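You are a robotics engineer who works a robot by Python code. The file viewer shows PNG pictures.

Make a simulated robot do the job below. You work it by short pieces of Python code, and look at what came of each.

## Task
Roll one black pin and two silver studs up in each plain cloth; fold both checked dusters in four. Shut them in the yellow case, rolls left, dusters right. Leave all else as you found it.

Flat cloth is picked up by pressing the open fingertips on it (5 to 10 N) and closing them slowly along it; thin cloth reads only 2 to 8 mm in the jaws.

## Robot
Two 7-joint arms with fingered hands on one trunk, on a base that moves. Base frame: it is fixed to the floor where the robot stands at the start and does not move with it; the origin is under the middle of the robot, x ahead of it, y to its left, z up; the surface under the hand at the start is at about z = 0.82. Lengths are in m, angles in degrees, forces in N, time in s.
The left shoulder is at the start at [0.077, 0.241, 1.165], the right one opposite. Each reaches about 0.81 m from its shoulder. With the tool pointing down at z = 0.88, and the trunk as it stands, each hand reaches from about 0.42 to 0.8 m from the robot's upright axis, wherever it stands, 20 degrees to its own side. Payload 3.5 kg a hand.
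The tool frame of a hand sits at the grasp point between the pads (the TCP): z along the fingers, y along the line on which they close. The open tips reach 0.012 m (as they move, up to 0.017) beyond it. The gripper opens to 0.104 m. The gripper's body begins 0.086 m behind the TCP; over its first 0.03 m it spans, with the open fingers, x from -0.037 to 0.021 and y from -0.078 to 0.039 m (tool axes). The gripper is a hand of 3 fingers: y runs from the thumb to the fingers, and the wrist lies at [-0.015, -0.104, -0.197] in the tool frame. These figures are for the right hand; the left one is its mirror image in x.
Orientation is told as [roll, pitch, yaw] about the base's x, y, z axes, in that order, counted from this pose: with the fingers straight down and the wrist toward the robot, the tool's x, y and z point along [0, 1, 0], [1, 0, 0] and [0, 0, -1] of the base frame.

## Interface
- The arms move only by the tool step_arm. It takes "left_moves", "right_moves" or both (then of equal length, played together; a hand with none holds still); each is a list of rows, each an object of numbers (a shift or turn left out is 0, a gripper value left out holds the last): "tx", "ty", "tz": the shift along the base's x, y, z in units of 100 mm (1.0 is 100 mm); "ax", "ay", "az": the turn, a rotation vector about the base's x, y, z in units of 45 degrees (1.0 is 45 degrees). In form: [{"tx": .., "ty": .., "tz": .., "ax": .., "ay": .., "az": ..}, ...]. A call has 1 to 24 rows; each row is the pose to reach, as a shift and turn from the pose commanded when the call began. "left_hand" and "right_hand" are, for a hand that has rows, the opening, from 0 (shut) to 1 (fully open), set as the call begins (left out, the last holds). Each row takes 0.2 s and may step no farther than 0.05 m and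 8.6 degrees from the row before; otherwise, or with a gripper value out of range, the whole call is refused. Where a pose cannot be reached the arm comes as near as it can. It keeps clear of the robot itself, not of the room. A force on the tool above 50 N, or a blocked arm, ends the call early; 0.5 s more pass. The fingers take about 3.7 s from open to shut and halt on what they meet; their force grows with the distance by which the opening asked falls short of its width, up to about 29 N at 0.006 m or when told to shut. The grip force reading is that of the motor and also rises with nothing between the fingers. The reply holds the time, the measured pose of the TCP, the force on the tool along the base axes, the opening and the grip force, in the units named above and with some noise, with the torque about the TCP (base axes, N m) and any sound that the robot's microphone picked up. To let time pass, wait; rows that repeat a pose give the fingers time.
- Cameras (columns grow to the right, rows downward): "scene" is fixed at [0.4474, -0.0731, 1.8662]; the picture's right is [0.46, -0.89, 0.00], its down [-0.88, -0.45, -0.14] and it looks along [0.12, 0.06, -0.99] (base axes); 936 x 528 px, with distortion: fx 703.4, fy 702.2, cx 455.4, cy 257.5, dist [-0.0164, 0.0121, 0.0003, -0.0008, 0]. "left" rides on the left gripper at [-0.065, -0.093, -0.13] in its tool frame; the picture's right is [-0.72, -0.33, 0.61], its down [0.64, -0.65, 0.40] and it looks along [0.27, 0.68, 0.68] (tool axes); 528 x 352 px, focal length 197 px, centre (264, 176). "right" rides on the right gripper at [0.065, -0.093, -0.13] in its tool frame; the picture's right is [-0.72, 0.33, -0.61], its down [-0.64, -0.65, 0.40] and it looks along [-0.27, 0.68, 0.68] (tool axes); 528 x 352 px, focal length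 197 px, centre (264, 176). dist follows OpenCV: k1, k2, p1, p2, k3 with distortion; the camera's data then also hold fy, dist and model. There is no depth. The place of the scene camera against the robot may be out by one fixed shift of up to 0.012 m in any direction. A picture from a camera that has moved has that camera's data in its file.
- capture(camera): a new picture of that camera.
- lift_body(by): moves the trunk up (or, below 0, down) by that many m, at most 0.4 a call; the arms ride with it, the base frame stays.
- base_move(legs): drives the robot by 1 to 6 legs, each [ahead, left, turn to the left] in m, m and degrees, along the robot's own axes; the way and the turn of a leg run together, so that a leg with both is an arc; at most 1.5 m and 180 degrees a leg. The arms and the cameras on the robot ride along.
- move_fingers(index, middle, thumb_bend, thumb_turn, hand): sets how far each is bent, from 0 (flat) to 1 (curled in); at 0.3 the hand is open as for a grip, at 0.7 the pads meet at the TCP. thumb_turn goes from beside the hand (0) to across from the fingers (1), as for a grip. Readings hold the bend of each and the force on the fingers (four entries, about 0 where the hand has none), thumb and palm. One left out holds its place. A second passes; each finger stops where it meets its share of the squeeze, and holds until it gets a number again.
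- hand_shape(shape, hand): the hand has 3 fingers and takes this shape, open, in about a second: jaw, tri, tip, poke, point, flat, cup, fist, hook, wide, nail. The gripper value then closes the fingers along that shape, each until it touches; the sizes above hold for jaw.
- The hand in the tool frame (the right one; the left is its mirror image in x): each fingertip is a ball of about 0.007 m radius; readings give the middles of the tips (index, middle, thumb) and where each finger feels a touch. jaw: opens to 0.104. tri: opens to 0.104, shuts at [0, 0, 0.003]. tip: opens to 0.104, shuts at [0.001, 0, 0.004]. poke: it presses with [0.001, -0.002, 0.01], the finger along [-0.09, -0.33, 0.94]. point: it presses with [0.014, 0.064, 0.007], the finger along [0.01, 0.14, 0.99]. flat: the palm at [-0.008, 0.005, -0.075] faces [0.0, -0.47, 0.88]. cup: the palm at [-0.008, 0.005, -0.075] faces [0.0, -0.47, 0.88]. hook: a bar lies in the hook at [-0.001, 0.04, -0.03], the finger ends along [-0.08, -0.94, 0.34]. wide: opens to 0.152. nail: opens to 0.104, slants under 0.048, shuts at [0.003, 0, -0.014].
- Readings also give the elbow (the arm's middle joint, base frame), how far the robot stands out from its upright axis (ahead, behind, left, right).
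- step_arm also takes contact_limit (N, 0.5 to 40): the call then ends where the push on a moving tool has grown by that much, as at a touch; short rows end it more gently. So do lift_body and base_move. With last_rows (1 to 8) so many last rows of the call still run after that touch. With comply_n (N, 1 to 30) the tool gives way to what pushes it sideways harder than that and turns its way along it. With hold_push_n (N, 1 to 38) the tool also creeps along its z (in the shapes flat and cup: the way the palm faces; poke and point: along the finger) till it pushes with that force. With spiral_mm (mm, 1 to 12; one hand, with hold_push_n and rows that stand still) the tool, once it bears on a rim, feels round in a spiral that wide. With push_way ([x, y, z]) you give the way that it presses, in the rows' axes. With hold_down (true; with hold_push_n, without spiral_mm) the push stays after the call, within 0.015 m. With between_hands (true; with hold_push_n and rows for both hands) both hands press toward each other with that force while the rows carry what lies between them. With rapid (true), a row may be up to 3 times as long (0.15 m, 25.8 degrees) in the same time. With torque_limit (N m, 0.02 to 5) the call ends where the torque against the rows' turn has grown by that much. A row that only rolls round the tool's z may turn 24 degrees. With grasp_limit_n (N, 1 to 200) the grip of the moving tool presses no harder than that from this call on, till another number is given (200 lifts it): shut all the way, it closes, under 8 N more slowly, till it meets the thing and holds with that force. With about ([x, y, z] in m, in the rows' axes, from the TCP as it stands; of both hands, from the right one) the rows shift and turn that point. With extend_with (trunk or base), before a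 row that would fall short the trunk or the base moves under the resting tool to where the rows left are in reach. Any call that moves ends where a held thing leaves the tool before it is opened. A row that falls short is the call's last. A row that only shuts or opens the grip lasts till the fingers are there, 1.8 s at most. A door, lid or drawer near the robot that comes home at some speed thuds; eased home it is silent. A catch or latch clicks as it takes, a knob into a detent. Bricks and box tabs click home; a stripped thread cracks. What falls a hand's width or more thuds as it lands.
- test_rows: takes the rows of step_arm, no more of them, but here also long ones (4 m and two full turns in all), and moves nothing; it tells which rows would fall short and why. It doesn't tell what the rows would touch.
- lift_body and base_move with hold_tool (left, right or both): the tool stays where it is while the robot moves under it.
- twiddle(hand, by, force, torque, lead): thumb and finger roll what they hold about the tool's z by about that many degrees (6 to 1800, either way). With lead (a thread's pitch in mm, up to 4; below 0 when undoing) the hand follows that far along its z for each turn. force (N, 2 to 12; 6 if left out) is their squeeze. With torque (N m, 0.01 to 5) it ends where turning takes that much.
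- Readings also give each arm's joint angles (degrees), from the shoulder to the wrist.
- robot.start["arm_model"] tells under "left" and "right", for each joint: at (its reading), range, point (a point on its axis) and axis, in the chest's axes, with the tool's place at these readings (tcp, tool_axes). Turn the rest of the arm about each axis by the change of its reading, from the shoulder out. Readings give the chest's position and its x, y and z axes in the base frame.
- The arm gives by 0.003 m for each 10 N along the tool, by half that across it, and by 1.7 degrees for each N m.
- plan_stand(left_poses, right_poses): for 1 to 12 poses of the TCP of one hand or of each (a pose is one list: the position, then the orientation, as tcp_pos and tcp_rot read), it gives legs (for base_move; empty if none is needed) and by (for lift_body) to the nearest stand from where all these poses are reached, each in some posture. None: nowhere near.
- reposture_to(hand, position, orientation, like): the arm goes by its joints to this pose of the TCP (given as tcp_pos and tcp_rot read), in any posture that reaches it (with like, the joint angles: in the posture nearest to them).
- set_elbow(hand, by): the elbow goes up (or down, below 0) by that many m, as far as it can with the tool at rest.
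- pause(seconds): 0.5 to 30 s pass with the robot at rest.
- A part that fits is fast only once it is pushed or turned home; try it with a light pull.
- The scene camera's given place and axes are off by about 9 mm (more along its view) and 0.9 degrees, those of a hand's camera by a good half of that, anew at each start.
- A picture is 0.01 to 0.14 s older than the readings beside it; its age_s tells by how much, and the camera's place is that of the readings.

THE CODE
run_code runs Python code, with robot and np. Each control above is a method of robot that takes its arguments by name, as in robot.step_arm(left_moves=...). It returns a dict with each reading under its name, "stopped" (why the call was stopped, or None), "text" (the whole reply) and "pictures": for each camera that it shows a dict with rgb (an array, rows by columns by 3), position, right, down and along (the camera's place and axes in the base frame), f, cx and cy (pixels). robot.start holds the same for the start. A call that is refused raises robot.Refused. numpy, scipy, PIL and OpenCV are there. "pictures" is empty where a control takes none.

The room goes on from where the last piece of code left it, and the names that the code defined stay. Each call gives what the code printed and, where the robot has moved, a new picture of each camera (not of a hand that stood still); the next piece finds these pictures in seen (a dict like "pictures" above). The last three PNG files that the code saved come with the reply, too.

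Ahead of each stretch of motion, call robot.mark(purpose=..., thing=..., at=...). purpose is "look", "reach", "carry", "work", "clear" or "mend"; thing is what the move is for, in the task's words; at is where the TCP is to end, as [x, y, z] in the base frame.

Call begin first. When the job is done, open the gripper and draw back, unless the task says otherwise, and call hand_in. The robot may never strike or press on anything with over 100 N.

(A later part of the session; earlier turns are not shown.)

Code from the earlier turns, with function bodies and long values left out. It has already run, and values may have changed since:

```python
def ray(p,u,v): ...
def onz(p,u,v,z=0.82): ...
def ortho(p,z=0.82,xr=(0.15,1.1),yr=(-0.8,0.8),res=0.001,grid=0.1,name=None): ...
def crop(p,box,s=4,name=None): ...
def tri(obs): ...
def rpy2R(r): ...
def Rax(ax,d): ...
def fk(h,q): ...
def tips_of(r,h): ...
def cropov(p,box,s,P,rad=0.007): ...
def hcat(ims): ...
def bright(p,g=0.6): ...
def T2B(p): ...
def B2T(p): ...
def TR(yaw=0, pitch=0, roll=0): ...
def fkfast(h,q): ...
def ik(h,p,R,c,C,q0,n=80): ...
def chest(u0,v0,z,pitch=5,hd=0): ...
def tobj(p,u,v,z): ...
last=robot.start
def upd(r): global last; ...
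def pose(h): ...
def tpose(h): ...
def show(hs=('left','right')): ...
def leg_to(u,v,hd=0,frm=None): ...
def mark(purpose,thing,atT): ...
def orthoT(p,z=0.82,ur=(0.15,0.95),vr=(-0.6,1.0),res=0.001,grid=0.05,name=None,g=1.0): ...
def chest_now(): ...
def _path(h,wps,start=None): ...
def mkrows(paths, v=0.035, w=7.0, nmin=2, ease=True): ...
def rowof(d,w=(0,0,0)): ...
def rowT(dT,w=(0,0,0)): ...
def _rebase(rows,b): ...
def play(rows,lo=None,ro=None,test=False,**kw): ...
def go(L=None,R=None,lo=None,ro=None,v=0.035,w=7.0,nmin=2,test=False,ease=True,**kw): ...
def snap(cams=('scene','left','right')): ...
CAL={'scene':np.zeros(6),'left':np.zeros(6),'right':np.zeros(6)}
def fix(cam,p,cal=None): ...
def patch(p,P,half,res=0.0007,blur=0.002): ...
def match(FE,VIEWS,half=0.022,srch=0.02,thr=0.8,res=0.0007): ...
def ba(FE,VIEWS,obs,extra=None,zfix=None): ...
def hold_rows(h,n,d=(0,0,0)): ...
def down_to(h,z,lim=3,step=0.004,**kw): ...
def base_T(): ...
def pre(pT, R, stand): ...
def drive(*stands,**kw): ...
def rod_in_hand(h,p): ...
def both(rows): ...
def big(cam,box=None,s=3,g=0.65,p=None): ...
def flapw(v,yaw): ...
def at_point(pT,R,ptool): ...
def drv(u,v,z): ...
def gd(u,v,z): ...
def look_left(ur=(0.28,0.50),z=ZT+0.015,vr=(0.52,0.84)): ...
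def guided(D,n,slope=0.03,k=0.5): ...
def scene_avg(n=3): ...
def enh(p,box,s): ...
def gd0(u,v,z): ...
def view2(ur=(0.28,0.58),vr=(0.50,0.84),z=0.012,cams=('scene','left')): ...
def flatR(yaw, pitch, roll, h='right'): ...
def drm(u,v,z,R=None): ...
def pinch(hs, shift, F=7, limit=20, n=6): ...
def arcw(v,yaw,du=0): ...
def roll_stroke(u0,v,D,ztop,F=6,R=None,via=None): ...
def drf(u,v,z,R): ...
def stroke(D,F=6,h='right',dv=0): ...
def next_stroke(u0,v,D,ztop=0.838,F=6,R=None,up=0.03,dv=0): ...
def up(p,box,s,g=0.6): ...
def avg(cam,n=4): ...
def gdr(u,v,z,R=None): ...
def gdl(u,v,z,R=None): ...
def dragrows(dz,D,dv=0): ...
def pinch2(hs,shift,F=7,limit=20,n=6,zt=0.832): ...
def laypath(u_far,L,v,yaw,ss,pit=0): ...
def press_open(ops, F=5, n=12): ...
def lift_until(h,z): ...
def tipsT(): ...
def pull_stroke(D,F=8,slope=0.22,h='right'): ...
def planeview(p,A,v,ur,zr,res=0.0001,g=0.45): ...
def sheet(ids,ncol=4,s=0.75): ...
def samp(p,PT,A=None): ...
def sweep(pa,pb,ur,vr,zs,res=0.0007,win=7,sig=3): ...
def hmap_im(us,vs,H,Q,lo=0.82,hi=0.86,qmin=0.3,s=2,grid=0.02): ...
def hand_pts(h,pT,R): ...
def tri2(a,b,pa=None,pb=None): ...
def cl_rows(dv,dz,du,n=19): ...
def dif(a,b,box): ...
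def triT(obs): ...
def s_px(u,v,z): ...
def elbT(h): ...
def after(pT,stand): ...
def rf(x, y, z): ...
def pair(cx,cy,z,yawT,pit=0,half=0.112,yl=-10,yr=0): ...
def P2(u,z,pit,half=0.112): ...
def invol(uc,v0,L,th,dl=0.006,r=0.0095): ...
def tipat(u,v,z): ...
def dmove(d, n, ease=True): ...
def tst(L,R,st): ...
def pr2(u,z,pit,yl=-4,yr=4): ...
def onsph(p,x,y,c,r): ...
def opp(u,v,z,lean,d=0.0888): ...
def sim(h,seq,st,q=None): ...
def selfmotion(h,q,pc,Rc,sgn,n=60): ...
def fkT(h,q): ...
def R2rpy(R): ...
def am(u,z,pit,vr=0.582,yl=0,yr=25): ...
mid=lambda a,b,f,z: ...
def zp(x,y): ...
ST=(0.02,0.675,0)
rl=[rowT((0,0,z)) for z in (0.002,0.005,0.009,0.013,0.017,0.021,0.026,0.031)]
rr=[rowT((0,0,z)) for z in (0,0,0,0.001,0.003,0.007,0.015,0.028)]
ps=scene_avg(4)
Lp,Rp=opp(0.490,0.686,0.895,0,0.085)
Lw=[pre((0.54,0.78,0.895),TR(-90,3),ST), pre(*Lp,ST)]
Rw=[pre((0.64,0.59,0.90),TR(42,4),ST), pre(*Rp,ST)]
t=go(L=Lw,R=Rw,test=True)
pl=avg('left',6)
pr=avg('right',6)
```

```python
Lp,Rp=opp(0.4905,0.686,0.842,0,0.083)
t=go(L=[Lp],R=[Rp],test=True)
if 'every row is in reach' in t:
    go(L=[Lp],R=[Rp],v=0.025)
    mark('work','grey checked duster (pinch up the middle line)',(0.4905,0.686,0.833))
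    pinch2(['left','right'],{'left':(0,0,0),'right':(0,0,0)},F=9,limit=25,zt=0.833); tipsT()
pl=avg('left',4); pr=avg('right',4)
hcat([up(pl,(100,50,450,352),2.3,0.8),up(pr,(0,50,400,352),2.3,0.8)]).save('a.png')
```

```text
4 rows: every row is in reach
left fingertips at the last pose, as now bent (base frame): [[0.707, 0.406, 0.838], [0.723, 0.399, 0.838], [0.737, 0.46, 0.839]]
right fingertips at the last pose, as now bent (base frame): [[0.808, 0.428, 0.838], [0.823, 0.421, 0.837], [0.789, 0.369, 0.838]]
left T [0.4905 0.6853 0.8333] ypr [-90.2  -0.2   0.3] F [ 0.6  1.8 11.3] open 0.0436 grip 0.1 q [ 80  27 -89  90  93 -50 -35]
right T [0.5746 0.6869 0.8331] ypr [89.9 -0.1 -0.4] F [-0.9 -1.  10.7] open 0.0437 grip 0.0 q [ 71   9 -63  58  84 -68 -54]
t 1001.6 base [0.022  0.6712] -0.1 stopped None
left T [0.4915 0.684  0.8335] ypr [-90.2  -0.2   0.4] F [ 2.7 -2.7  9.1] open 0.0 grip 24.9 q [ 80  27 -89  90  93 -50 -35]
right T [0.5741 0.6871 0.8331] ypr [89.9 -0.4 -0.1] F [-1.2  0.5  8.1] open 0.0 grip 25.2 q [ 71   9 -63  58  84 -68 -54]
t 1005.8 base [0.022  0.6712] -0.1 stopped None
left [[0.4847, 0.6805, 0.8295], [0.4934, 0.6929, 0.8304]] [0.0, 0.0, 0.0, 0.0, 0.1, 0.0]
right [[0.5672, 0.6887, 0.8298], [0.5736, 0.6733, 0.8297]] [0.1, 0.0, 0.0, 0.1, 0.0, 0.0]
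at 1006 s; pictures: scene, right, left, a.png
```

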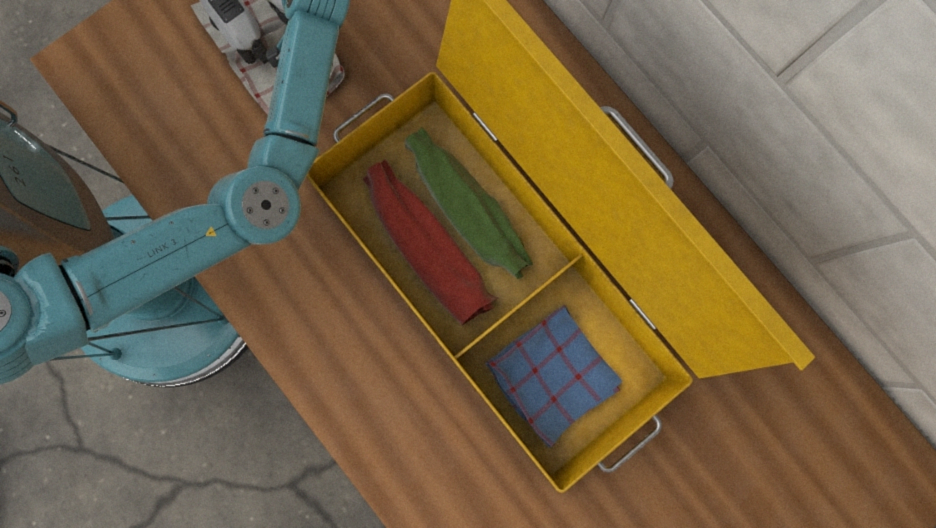

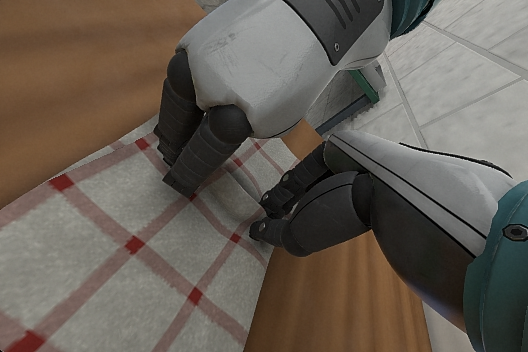

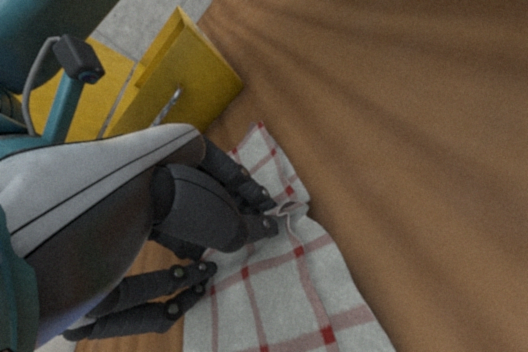

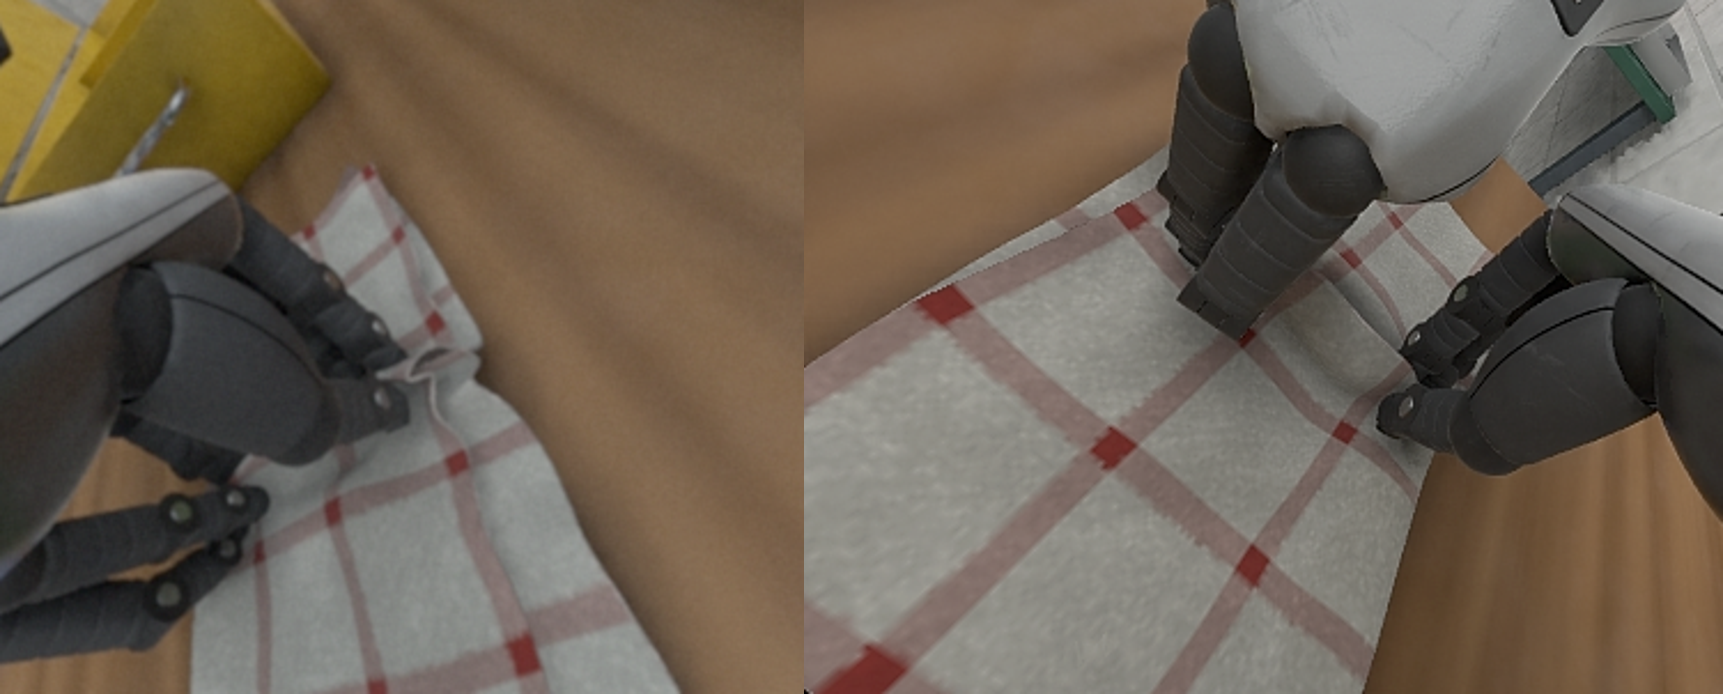

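```python
mark('work','grey checked duster (lift it by its middle so it folds in four)',(0.4905,0.686,1.105))
play(both([rowT((0,0,z)) for z in (0.004,0.010,0.018,0.028,0.040,0.050)])); show(); tipsT()
pl=avg('left',4); pr=avg('right',4)
hcat([up(pl,(100,50,450,352),2.3,0.8),up(pr,(0,50,400,352),2.3,0.8)]).save('a.png')
```

```text
left T [0.491  0.6861 0.8785] ypr [-90.2   0.1   0.1] F [ 1.9 -1.6  0.2] open 0.0 grip 25.3 q [ 84  28 -87  93  94 -54 -31]
right T [0.5741 0.6854 0.8783] ypr [89.9 -0.2  0.1] F [-2.3  1.  -1.4] open 0.0 grip 25.0 q [ 74  10 -62  63  84 -72 -48]
t 1007.4 base [0.022  0.6712] -0.1 stopped None
left [[0.4857, 0.6823, 0.874], [0.4929, 0.695, 0.8754]] [0.0, 0.0, 0.0, 0.0, 0.0, 0.1]
right [[0.5685, 0.6857, 0.8743], [0.5736, 0.6716, 0.875]] [0.0, 0.0, 0.0, 0.1, 0.0, 0.0]
at 1007 s; pictures: scene, right, left, a.png
```

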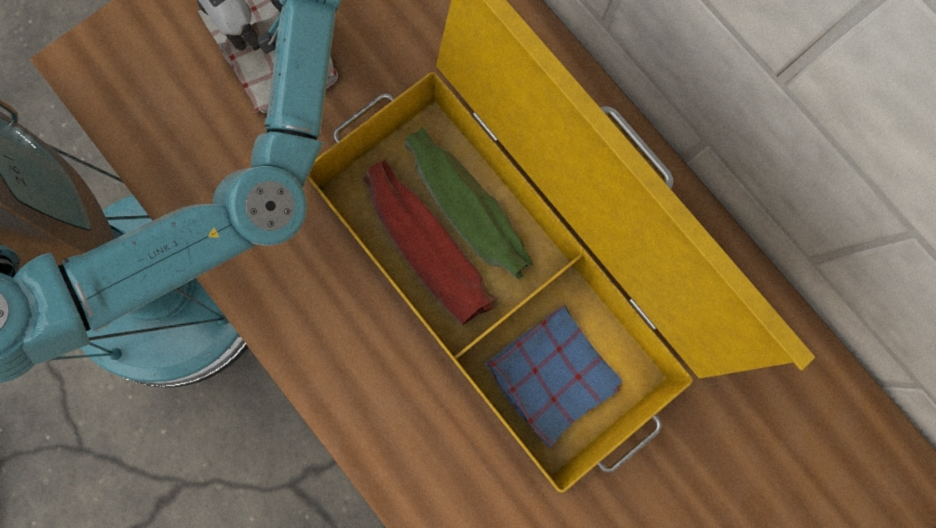

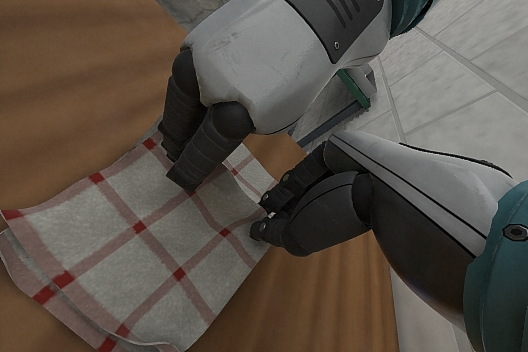

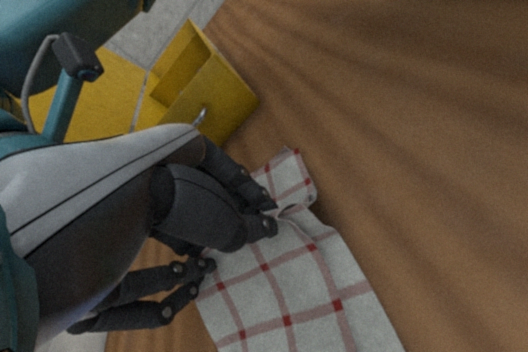

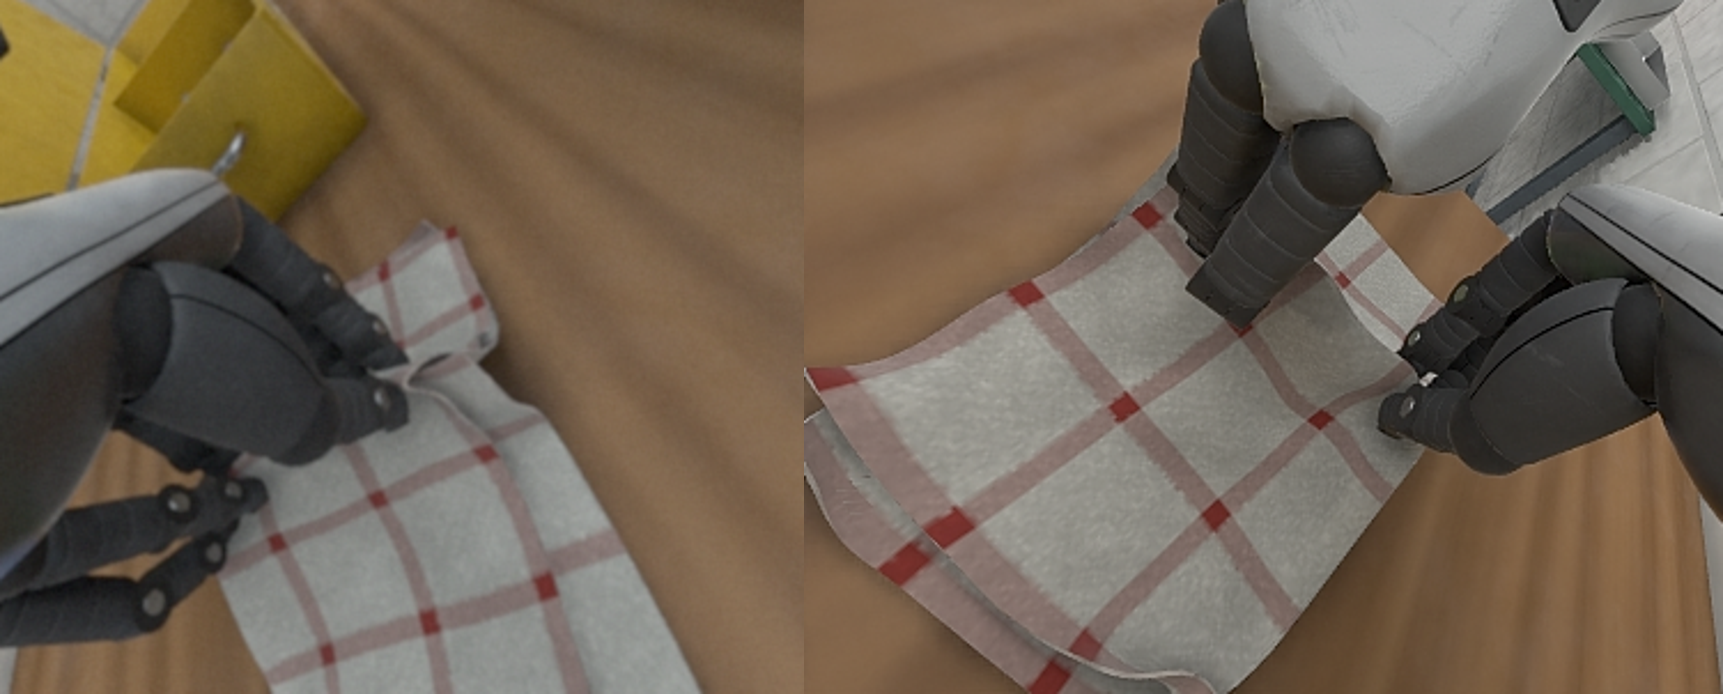

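```python
Lp,Rp=opp(0.4905,0.686,1.105,0,0.083)
t=go(L=[Lp],R=[Rp],test=True)
if 'every row is in reach' in t:
    go(L=[Lp],R=[Rp],v=0.022); show(); print(elbT('left'),elbT('right'))
pl=avg('left',4); pr=avg('right',4)
hcat([up(pl,(100,50,450,352),2.3,0.8),up(pr,(0,50,400,352),2.3,0.8)]).save('a.png')
```

```text
8 rows: every row is in reach
left fingertips at the last pose, as now bent (base frame): [[0.717, 0.43, 1.1], [0.732, 0.423, 1.1], [0.73, 0.439, 1.101]]
right fingertips at the last pose, as now bent (base frame): [[0.796, 0.402, 1.1], [0.813, 0.395, 1.101], [0.795, 0.386, 1.101]]
left T [0.4906 0.6857 1.1049] ypr [-89.7  -0.2  -0.1] F [ 1.4 -0.   0.5] open 0.0 grip 24.5 q [106  26 -75  90 111 -74 -23]
right T [0.5732 0.6869 1.1042] ypr [89.9  0.4  0. ] F [-1.1  0.1 -1.4] open 0.0 grip 25.1 q [ 98   6 -54  59  93 -91 -37]
t 1010.3 base [0.022  0.6712] -0.1 stopped None
[0.375 1.021 1.211] [0.396 0.423 1.177]
at 1011 s; pictures: scene, right, left, a.png
```

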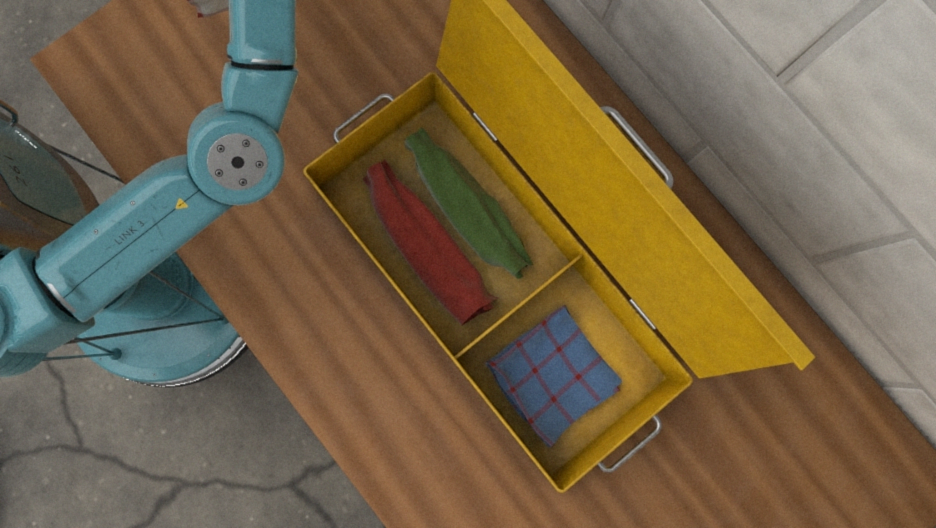

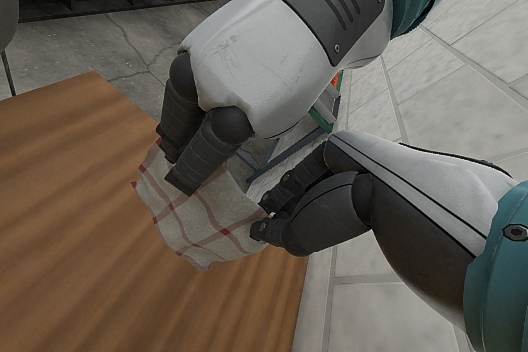

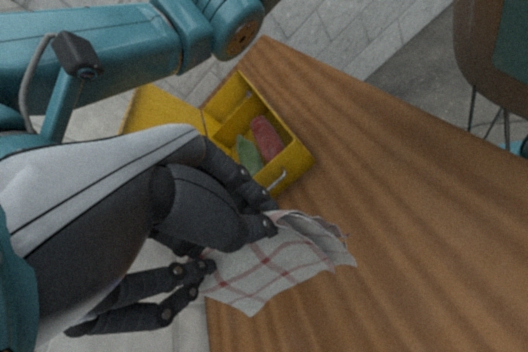

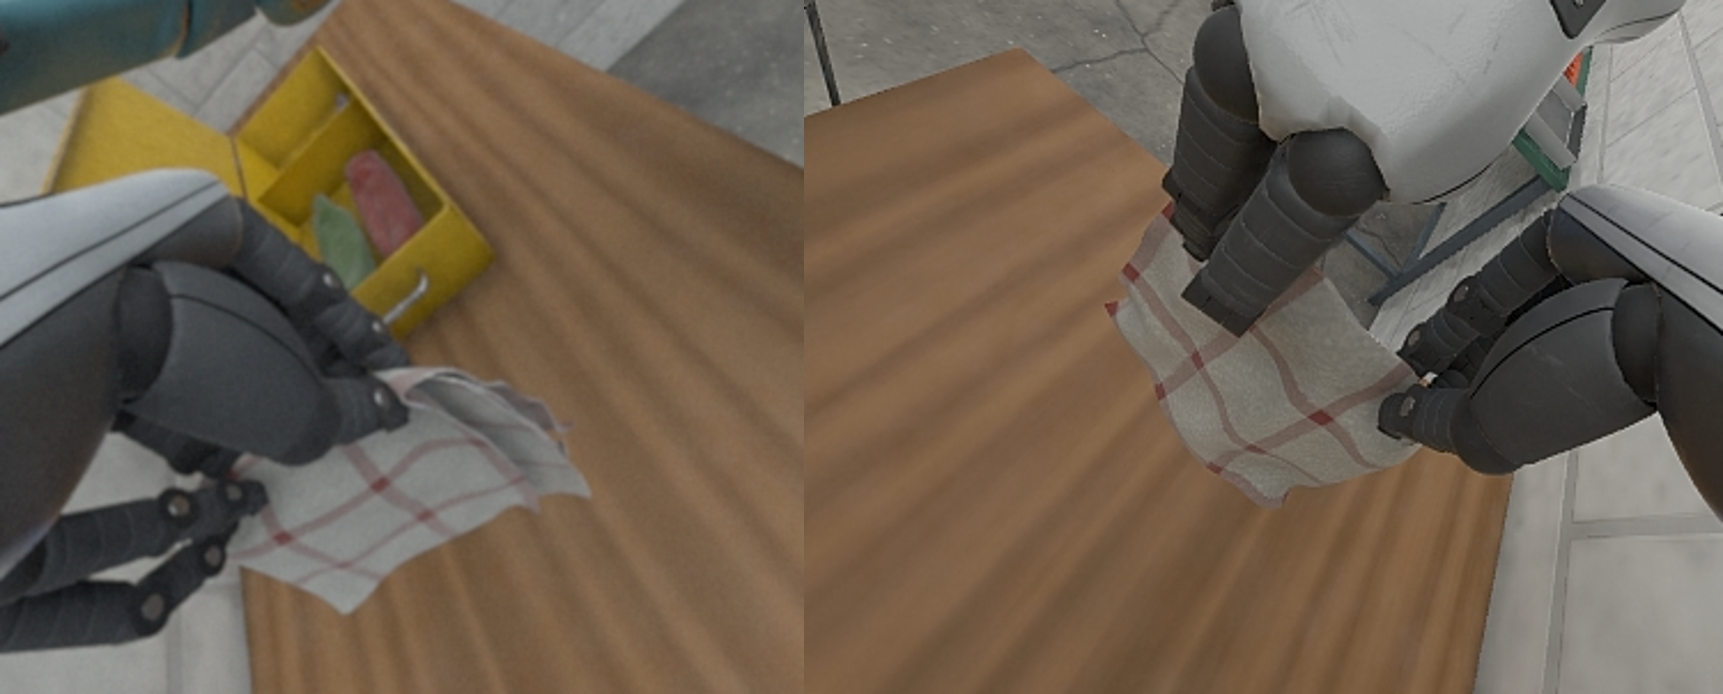

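```python
mark('carry','grey checked duster (to the right compartment of the yellow case)',(0.497,0.06,0.858))
drive((0.02,0.03,0)); show(); print(elbT('left'),elbT('right'))
pl=avg('left',6); pr=avg('right',6); ps=scene_avg(4)
hcat([up(pl,(150,150,420,352),3,0.8),up(pr,(60,100,330,320),3,0.8)]).save('a.png')
up(ps,(400,230,720,528),3,0.7).save('b.png')
```

```text
left T [0.487  0.0462 1.1047] ypr [-89.9  -0.3  -0.1] F [ 2.2 -0.9  1.3] open 0.0 grip 24.9 q [106  26 -75  90 111 -74 -23]
right T [0.5704 0.0467 1.1042] ypr [89.8  0.4  0. ] F [-1.9  0.3 -0.9] open 0.0 grip 25.4 q [ 98   6 -54  58  93 -91 -37]
t 1015.1 base [0.0139 0.0303] -0.2 stopped None
[0.372 0.382 1.21 ] [ 0.393 -0.216  1.177]
at 1018 s; pictures: scene, right, left, a.png, b.png
```

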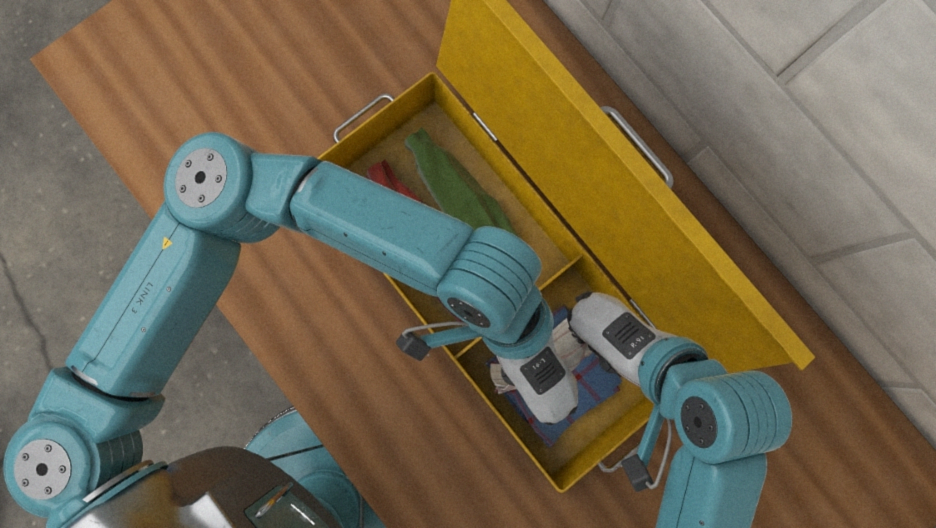

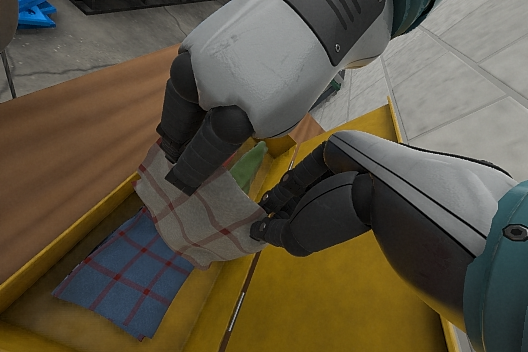

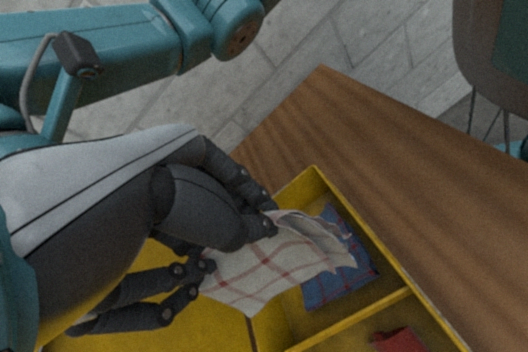

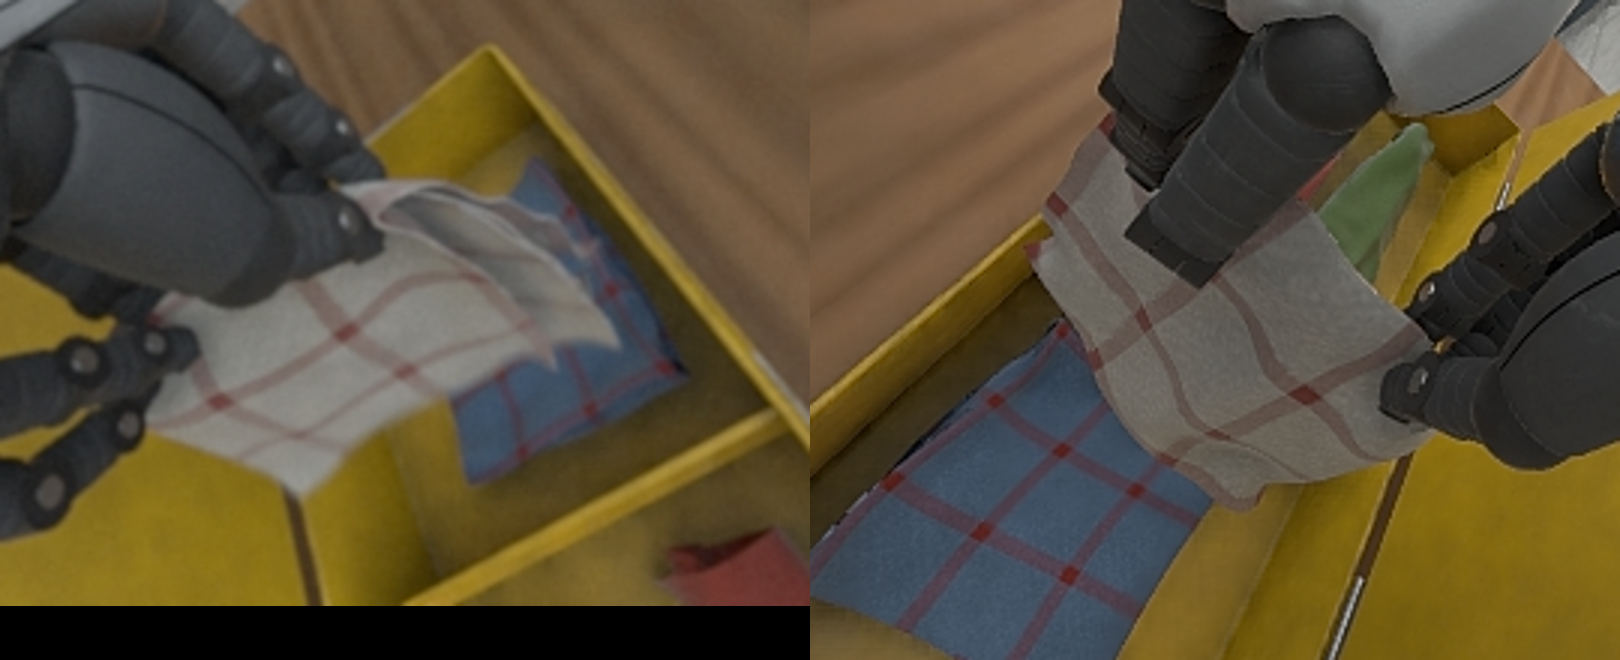

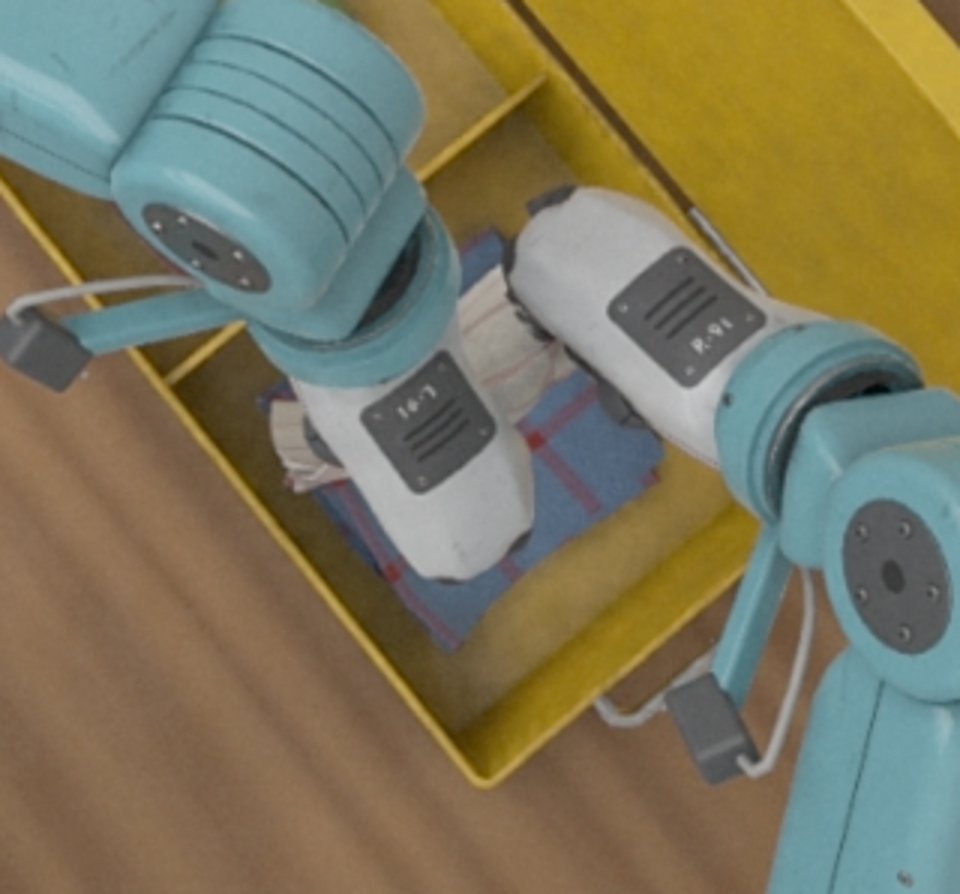

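```python
plf=fix('left',pl); prf=fix('right',pr)
print('CAL',CAL)
def tt(*a):
    try: return triT(*a)
    except Exception as e: return e
print('C',tt([(plf,(356.7,265)),(ps,(490.7,365))]))
print('right near corner',tt([(plf,(349.3,231)),(prf,(132.7,181.7))]),tt([(ps,(498.3,393.3)),(prf,(132.7,181.7))]))
print('left fold end',tt([(plf,(250,315)),(ps,(567.7,318.3))]))
```

```text
CAL {'scene': array([ 0.    , -0.001 , -0.0089,  0.0088,  0.0027, -0.004 ]), 'left': array([ 0.0025,  0.0002,  0.0039,  0.0031,  0.0015, -0.0049]), 'right': array([-0.0033, -0.0018, -0.0017, -0.0032, -0.0027,  0.0013])}
C not enough values to unpack (expected 3, got 2)
right near corner not enough values to unpack (expected 3, got 2) not enough values to unpack (expected 3, got 2)
left fold end not enough values to unpack (expected 3, got 2)
at 1018 s; pictures: none, as the robot has not moved
```

```python
psf=fix('scene',ps)
print('C',tt([(plf,356.7,265),(psf,490.7,365)]))
print('right near corner',tt([(plf,349.3,231),(prf,132.7,181.7)]),tt([(psf,498.3,393.3),(prf,132.7,181.7)]))
print('left fold end',tt([(plf,250,315),(psf,567.7,318.3)]))
# rim corner front right, blue corners
print('rim FR',tt([(plf,150+490/3,150+47/3),(psf,400+485/3,230+785/3)]))
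print('blue near-right',tt([(plf,150+535/3,150+158/3),(psf,400+450/3,230+652/3)]))
print('blue near-left',tt([(plf,150+688/3,150+378/3),(psf,400+256/3,230+398/3)]))
print('blue far-left',tt([(plf,150+470/3,150+483/3),(psf,400+498/3,230+230/3)]))
for z in (0.955,0.965,0.975):
    print(z,'right fold end',B2T(onz(prf,60+(1250-810)/3,100+508/3,z)).round(3),'right edge mid',B2T(onz(prf,60+(1100-810)/3,100+365/3,z)).round(3),B2T(onz(prf,60+(1165-810)/3,100+460/3,z)).round(3),'B',B2T(onz(plf,150+555/3,150+368/3,z)).round(3))
orthoT(prf,0.83,(0.42,0.70),(-0.14,0.14),0.0004,0.02,g=0.7).save('a.png')
```

```text
C ([0.4743, 0.0787, 0.9527], [[0.0, -0.1], [0.0, -0.1]])
right near corner ([0.456, 0.052, 0.982], [[-1.2, 1.8], [-2.5, -0.7]]) ([0.4592, 0.0479, 0.9935], [[0.5, -0.8], [-1.2, -0.3]])
left fold end ([0.5802, 0.0759, 1.0369], [[-0.4, -10.6], [-3.0, -7.4]])
rim FR ([0.4436, -0.1086, 0.9201], [[-0.2, 0.2], [-0.2, 0.3]])
blue near-right ([0.4713, -0.0691, 0.8413], [[0.1, -0.2], [0.2, -0.2]])
blue near-left ([0.4755, 0.0824, 0.8313], [[0.1, -0.6], [0.1, -0.6]])
blue far-left ([0.6209, 0.0728, 0.8327], [[-0.2, -1.5], [-0.5, -1.5]])
0.955 right fold end [0.599 0.024 0.955] right edge mid [0.509 0.039 0.955] [0.555 0.022 0.955] B [0.502 0.074 0.955]
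0.965 right fold end [0.596 0.021 0.965] right edge mid [0.509 0.036 0.965] [0.553 0.02  0.965] B [0.5   0.076 0.965]
0.975 right fold end [0.592 0.019 0.975] right edge mid [0.508 0.033 0.975] [0.551 0.017 0.975] B [0.497 0.079 0.975]
at 1018 s; pictures: a.png
```

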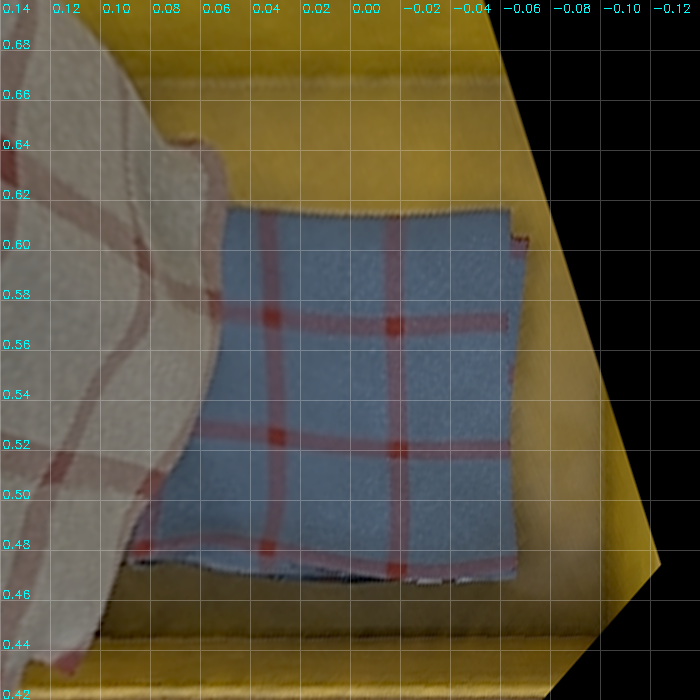

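```python
c_=np.array(last['chest position']); C_=np.array(last['chest axes']).T if np.array(last['chest axes']).shape==(3,3) else None
print(last['chest axes'])
```

```text
[[0.9031, -0.3995, -0.1577], [0.4045, 0.9145, -0.0004], [0.1444, -0.0634, 0.9875]]
at 1018 s; pictures: none, as the robot has not moved
```

```python
U0=0.504; D0=0.083
path1=[(-0.10,1.10,0),(-0.17,1.08,0),(-0.18,1.02,0),(-0.13,0.98,-4),(-0.07,0.953,-5),(-0.025,0.939,-2),(0.005,0.929,2)]
path2=[(0.028,0.900,7),(0.048,0.872,12),(0.06,0.858,15)]
P=[opp(U0,*w,D0) for w in path1+path2]
st=base_T()
sim('left',[p[0] for p in P],st); sim('right',[p[1] for p in P],st)
go(L=[p[0] for p in P],R=[p[1] for p in P],test=True)
```

```text
left [ 0.504 -0.1    1.1  ] err 0.0 margin 21 elbow [0.388 0.238 1.217]
   left [ 0.504 -0.17   1.08 ] err 0.0001 margin 6 elbow [0.368 0.161 1.211]
   left [ 0.504 -0.18   1.02 ] err 0.0001 margin 6 elbow [0.371 0.158 1.176]
   left [ 0.504 -0.13   0.98 ] err 0.0 margin 20 elbow [0.39  0.234 1.134]
   left [ 0.504 -0.07   0.953] err 0.0 margin 32 elbow [0.388 0.296 1.106]
   left [ 0.504 -0.025  0.939] err 0.0 margin 38 elbow [0.382 0.328 1.098]
   left [0.504 0.005 0.929] err 0.0 margin 41 elbow [0.379 0.343 1.098]
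   left [0.504 0.028 0.9  ] err 0.0 margin 42 elbow [0.376 0.348 1.091]
   left [0.504 0.048 0.872] err 0.0 margin 42 elbow [0.374 0.348 1.085]
   left [0.504 0.06  0.858] err 0.0 margin 42 elbow [0.373 0.348 1.081]
   right [ 0.587 -0.1    1.1  ] err 0.0 margin 20 elbow [ 0.374 -0.311  1.176]
   right [ 0.587 -0.17   1.08 ] err 0.0 margin 19 elbow [ 0.355 -0.353  1.172]
   right [ 0.587 -0.18   1.02 ] err 0.0 margin 25 elbow [ 0.345 -0.367  1.144]
   right [ 0.587 -0.13   0.98 ] err 0.0 margin 31 elbow [ 0.357 -0.344  1.131]
   right [ 0.587 -0.07   0.953] err 0.0 margin 36 elbow [ 0.371 -0.31   1.12 ]
   right [ 0.587 -0.025  0.939] err 0.0 margin 40 elbow [ 0.376 -0.285  1.108]
   right [0.587 0.005 0.929] err 0.0 margin 40 elbow [ 0.377 -0.27   1.094]
   right [0.587 0.028 0.9  ] err 0.0 margin 38 elbow [ 0.372 -0.258  1.069]
   right [0.587 0.048 0.872] err 0.0 margin 35 elbow [ 0.365 -0.244  1.045]
   right [0.587 0.06  0.858] err 0.0 margin 33 elbow [ 0.36  -0.232  1.033]
19 rows: every row is in reach
left fingertips at the last pose, as now bent (base frame): [[0.479, -0.148, 0.853], [0.493, -0.156, 0.853], [0.491, -0.14, 0.857]]
right fingertips at the last pose, as now bent (base frame): [[0.557, -0.177, 0.854], [0.574, -0.184, 0.855], [0.556, -0.193, 0.851]]
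at 1018 s; pictures: scene
```

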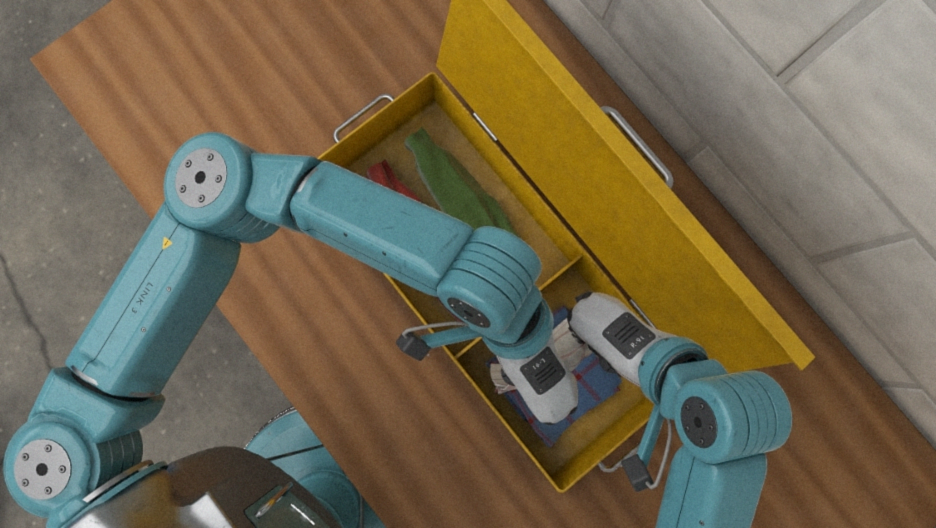

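```python
P=[opp(U0,*w,D0) for w in path1[:-1]]
go(L=[p[0] for p in P],R=[p[1] for p in P],v=0.028); show(); print(elbT('left'),elbT('right'))
pl=avg('left',4); pr=avg('right',4); ps=scene_avg(3)
hcat([up(pl,(120,40,420,300),2.8,0.7),up(pr,(0,60,330,352),2.5,0.7)]).save('a.png')
up(ps,(440,280,740,528),3,0.7).save('b.png')
```

```text
left T [ 0.5038 -0.0258  0.9391] ypr [-89.8  -2.    0. ] F [ 1.7 -0.9  1. ] open 0.0 grip 24.9 q [ 96  17 -92  84 104 -51 -28]
right T [ 0.5864 -0.0258  0.9386] ypr [90.   2.1  0.1] F [-1.4 -0.2 -0.8] open 0.0 grip 24.9 q [ 78  17 -55  66  86 -83 -50]
t 1021.7 base [0.0139 0.0299] -0.2 stopped None
[0.389 0.333 1.149] [ 0.372 -0.271  1.078]
at 1022 s; pictures: scene, right, left, a.png, b.png
```

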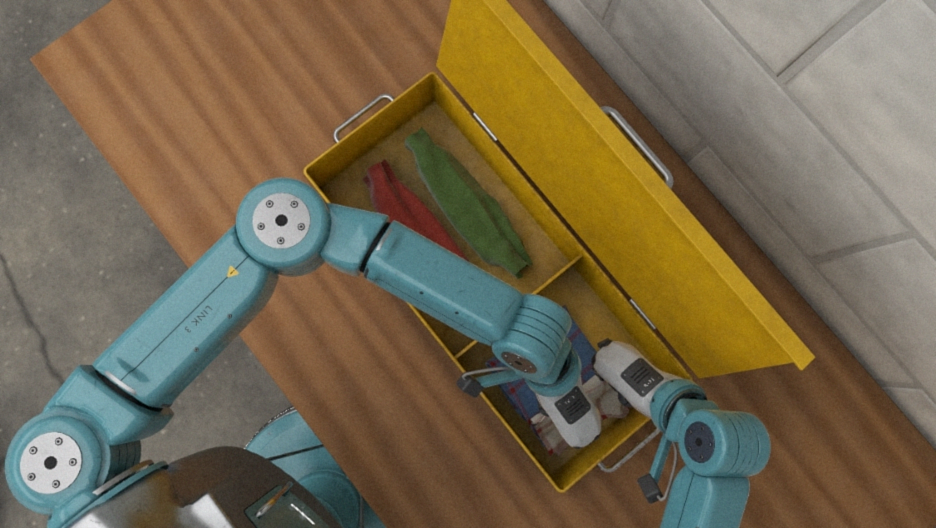

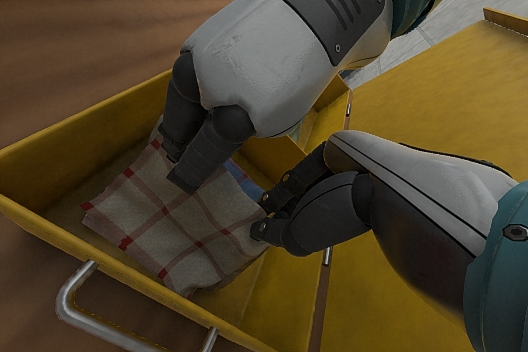

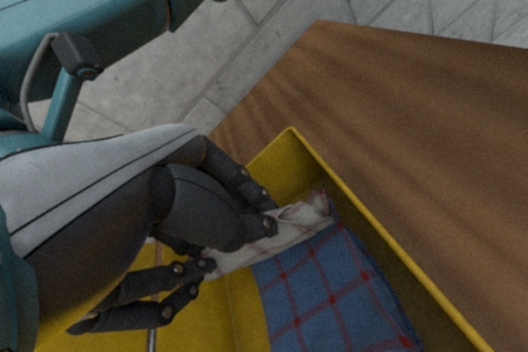

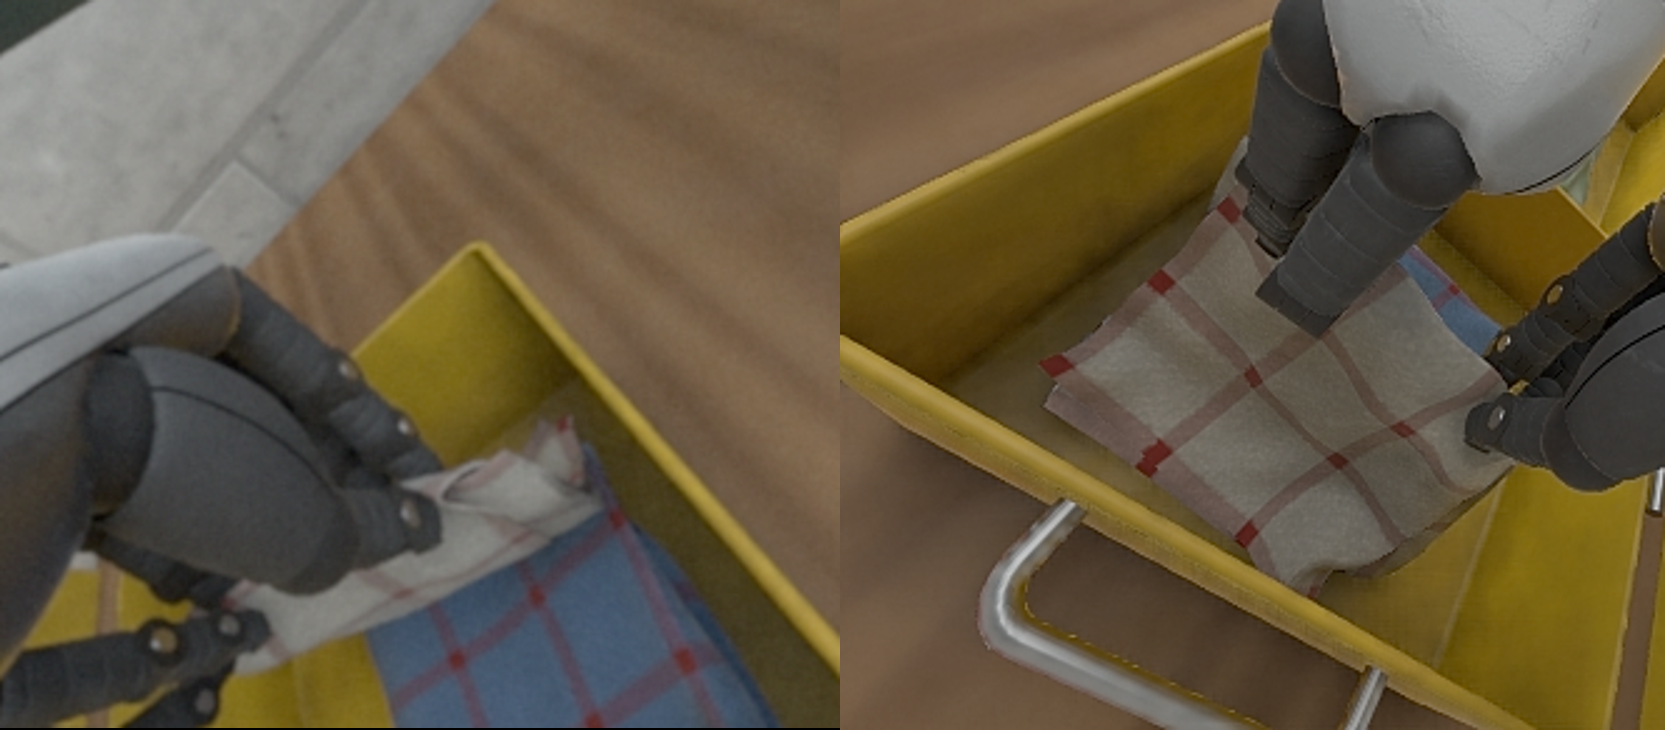

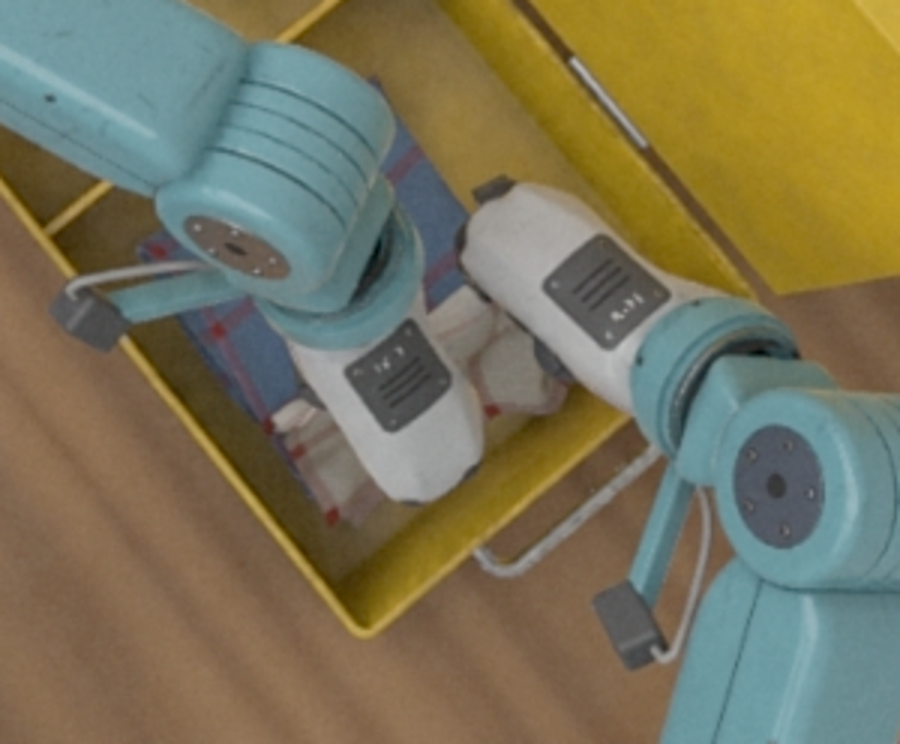

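```python
prf=fix('right',pr); psf=fix('scene',ps); plf=fix('left',pl)
print(triT([(prf,80.8,205.2),(psf,550.7,453.3)]))
P=[opp(U0,*w,D0) for w in [(0.012,0.908,5),(0.043,0.875,12),(0.060,0.858,15)]]
t=go(L=[p[0] for p in P],R=[p[1] for p in P],test=True)
if 'every row is in reach' in t:
    go(L=[p[0] for p in P],R=[p[1] for p in P],v=0.018,contact_limit=None) if False else go(L=[p[0] for p in P],R=[p[1] for p in P],v=0.018)
    show(); tipsT()
pl=avg('left',4); pr=avg('right',4); ps=scene_avg(3)
hcat([up(pl,(120,40,420,330),2.5,0.7),up(pr,(0,60,330,352),2.5,0.7)]).save('a.png')
up(ps,(440,260,740,528),3,0.7).save('b.png')
```

```text
([0.4661, -0.0755, 0.8459], [[0.3, 0.0], [-0.0, 0.2]])
5 rows: every row is in reach
left fingertips at the last pose, as now bent (base frame): [[0.48, -0.148, 0.853], [0.494, -0.155, 0.852], [0.492, -0.14, 0.857]]
right fingertips at the last pose, as now bent (base frame): [[0.557, -0.177, 0.855], [0.575, -0.183, 0.856], [0.557, -0.192, 0.852]]
left T [0.5043 0.0597 0.8576] ypr [-90.3  14.7  -0.1] F [ 1.4 -2.7  0.9] open 0.0 grip 25.1 q [  95   19 -102   84   98  -57  -28]
right T [0.5874 0.06   0.8583] ypr [ 89.9 -14.9   0. ] F [-1.7 -0.   0.6] open 0.0 grip 25.6 q [ 67   8 -52  53  91 -67 -66]
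t 1024.5 base [0.0139 0.0299] -0.2 stopped None
left [[0.499, 0.0571, 0.8523], [0.5062, 0.0691, 0.8569]] [0.0, 0.1, 0.1, 0.1, 0.0, 0.0]
right [[0.5818, 0.0613, 0.8545], [0.5869, 0.0475, 0.8516]] [0.0, 0.0, 0.0, 0.0, 0.1, 0.0]
at 1025 s; pictures: scene, right, left, a.png, b.png
```

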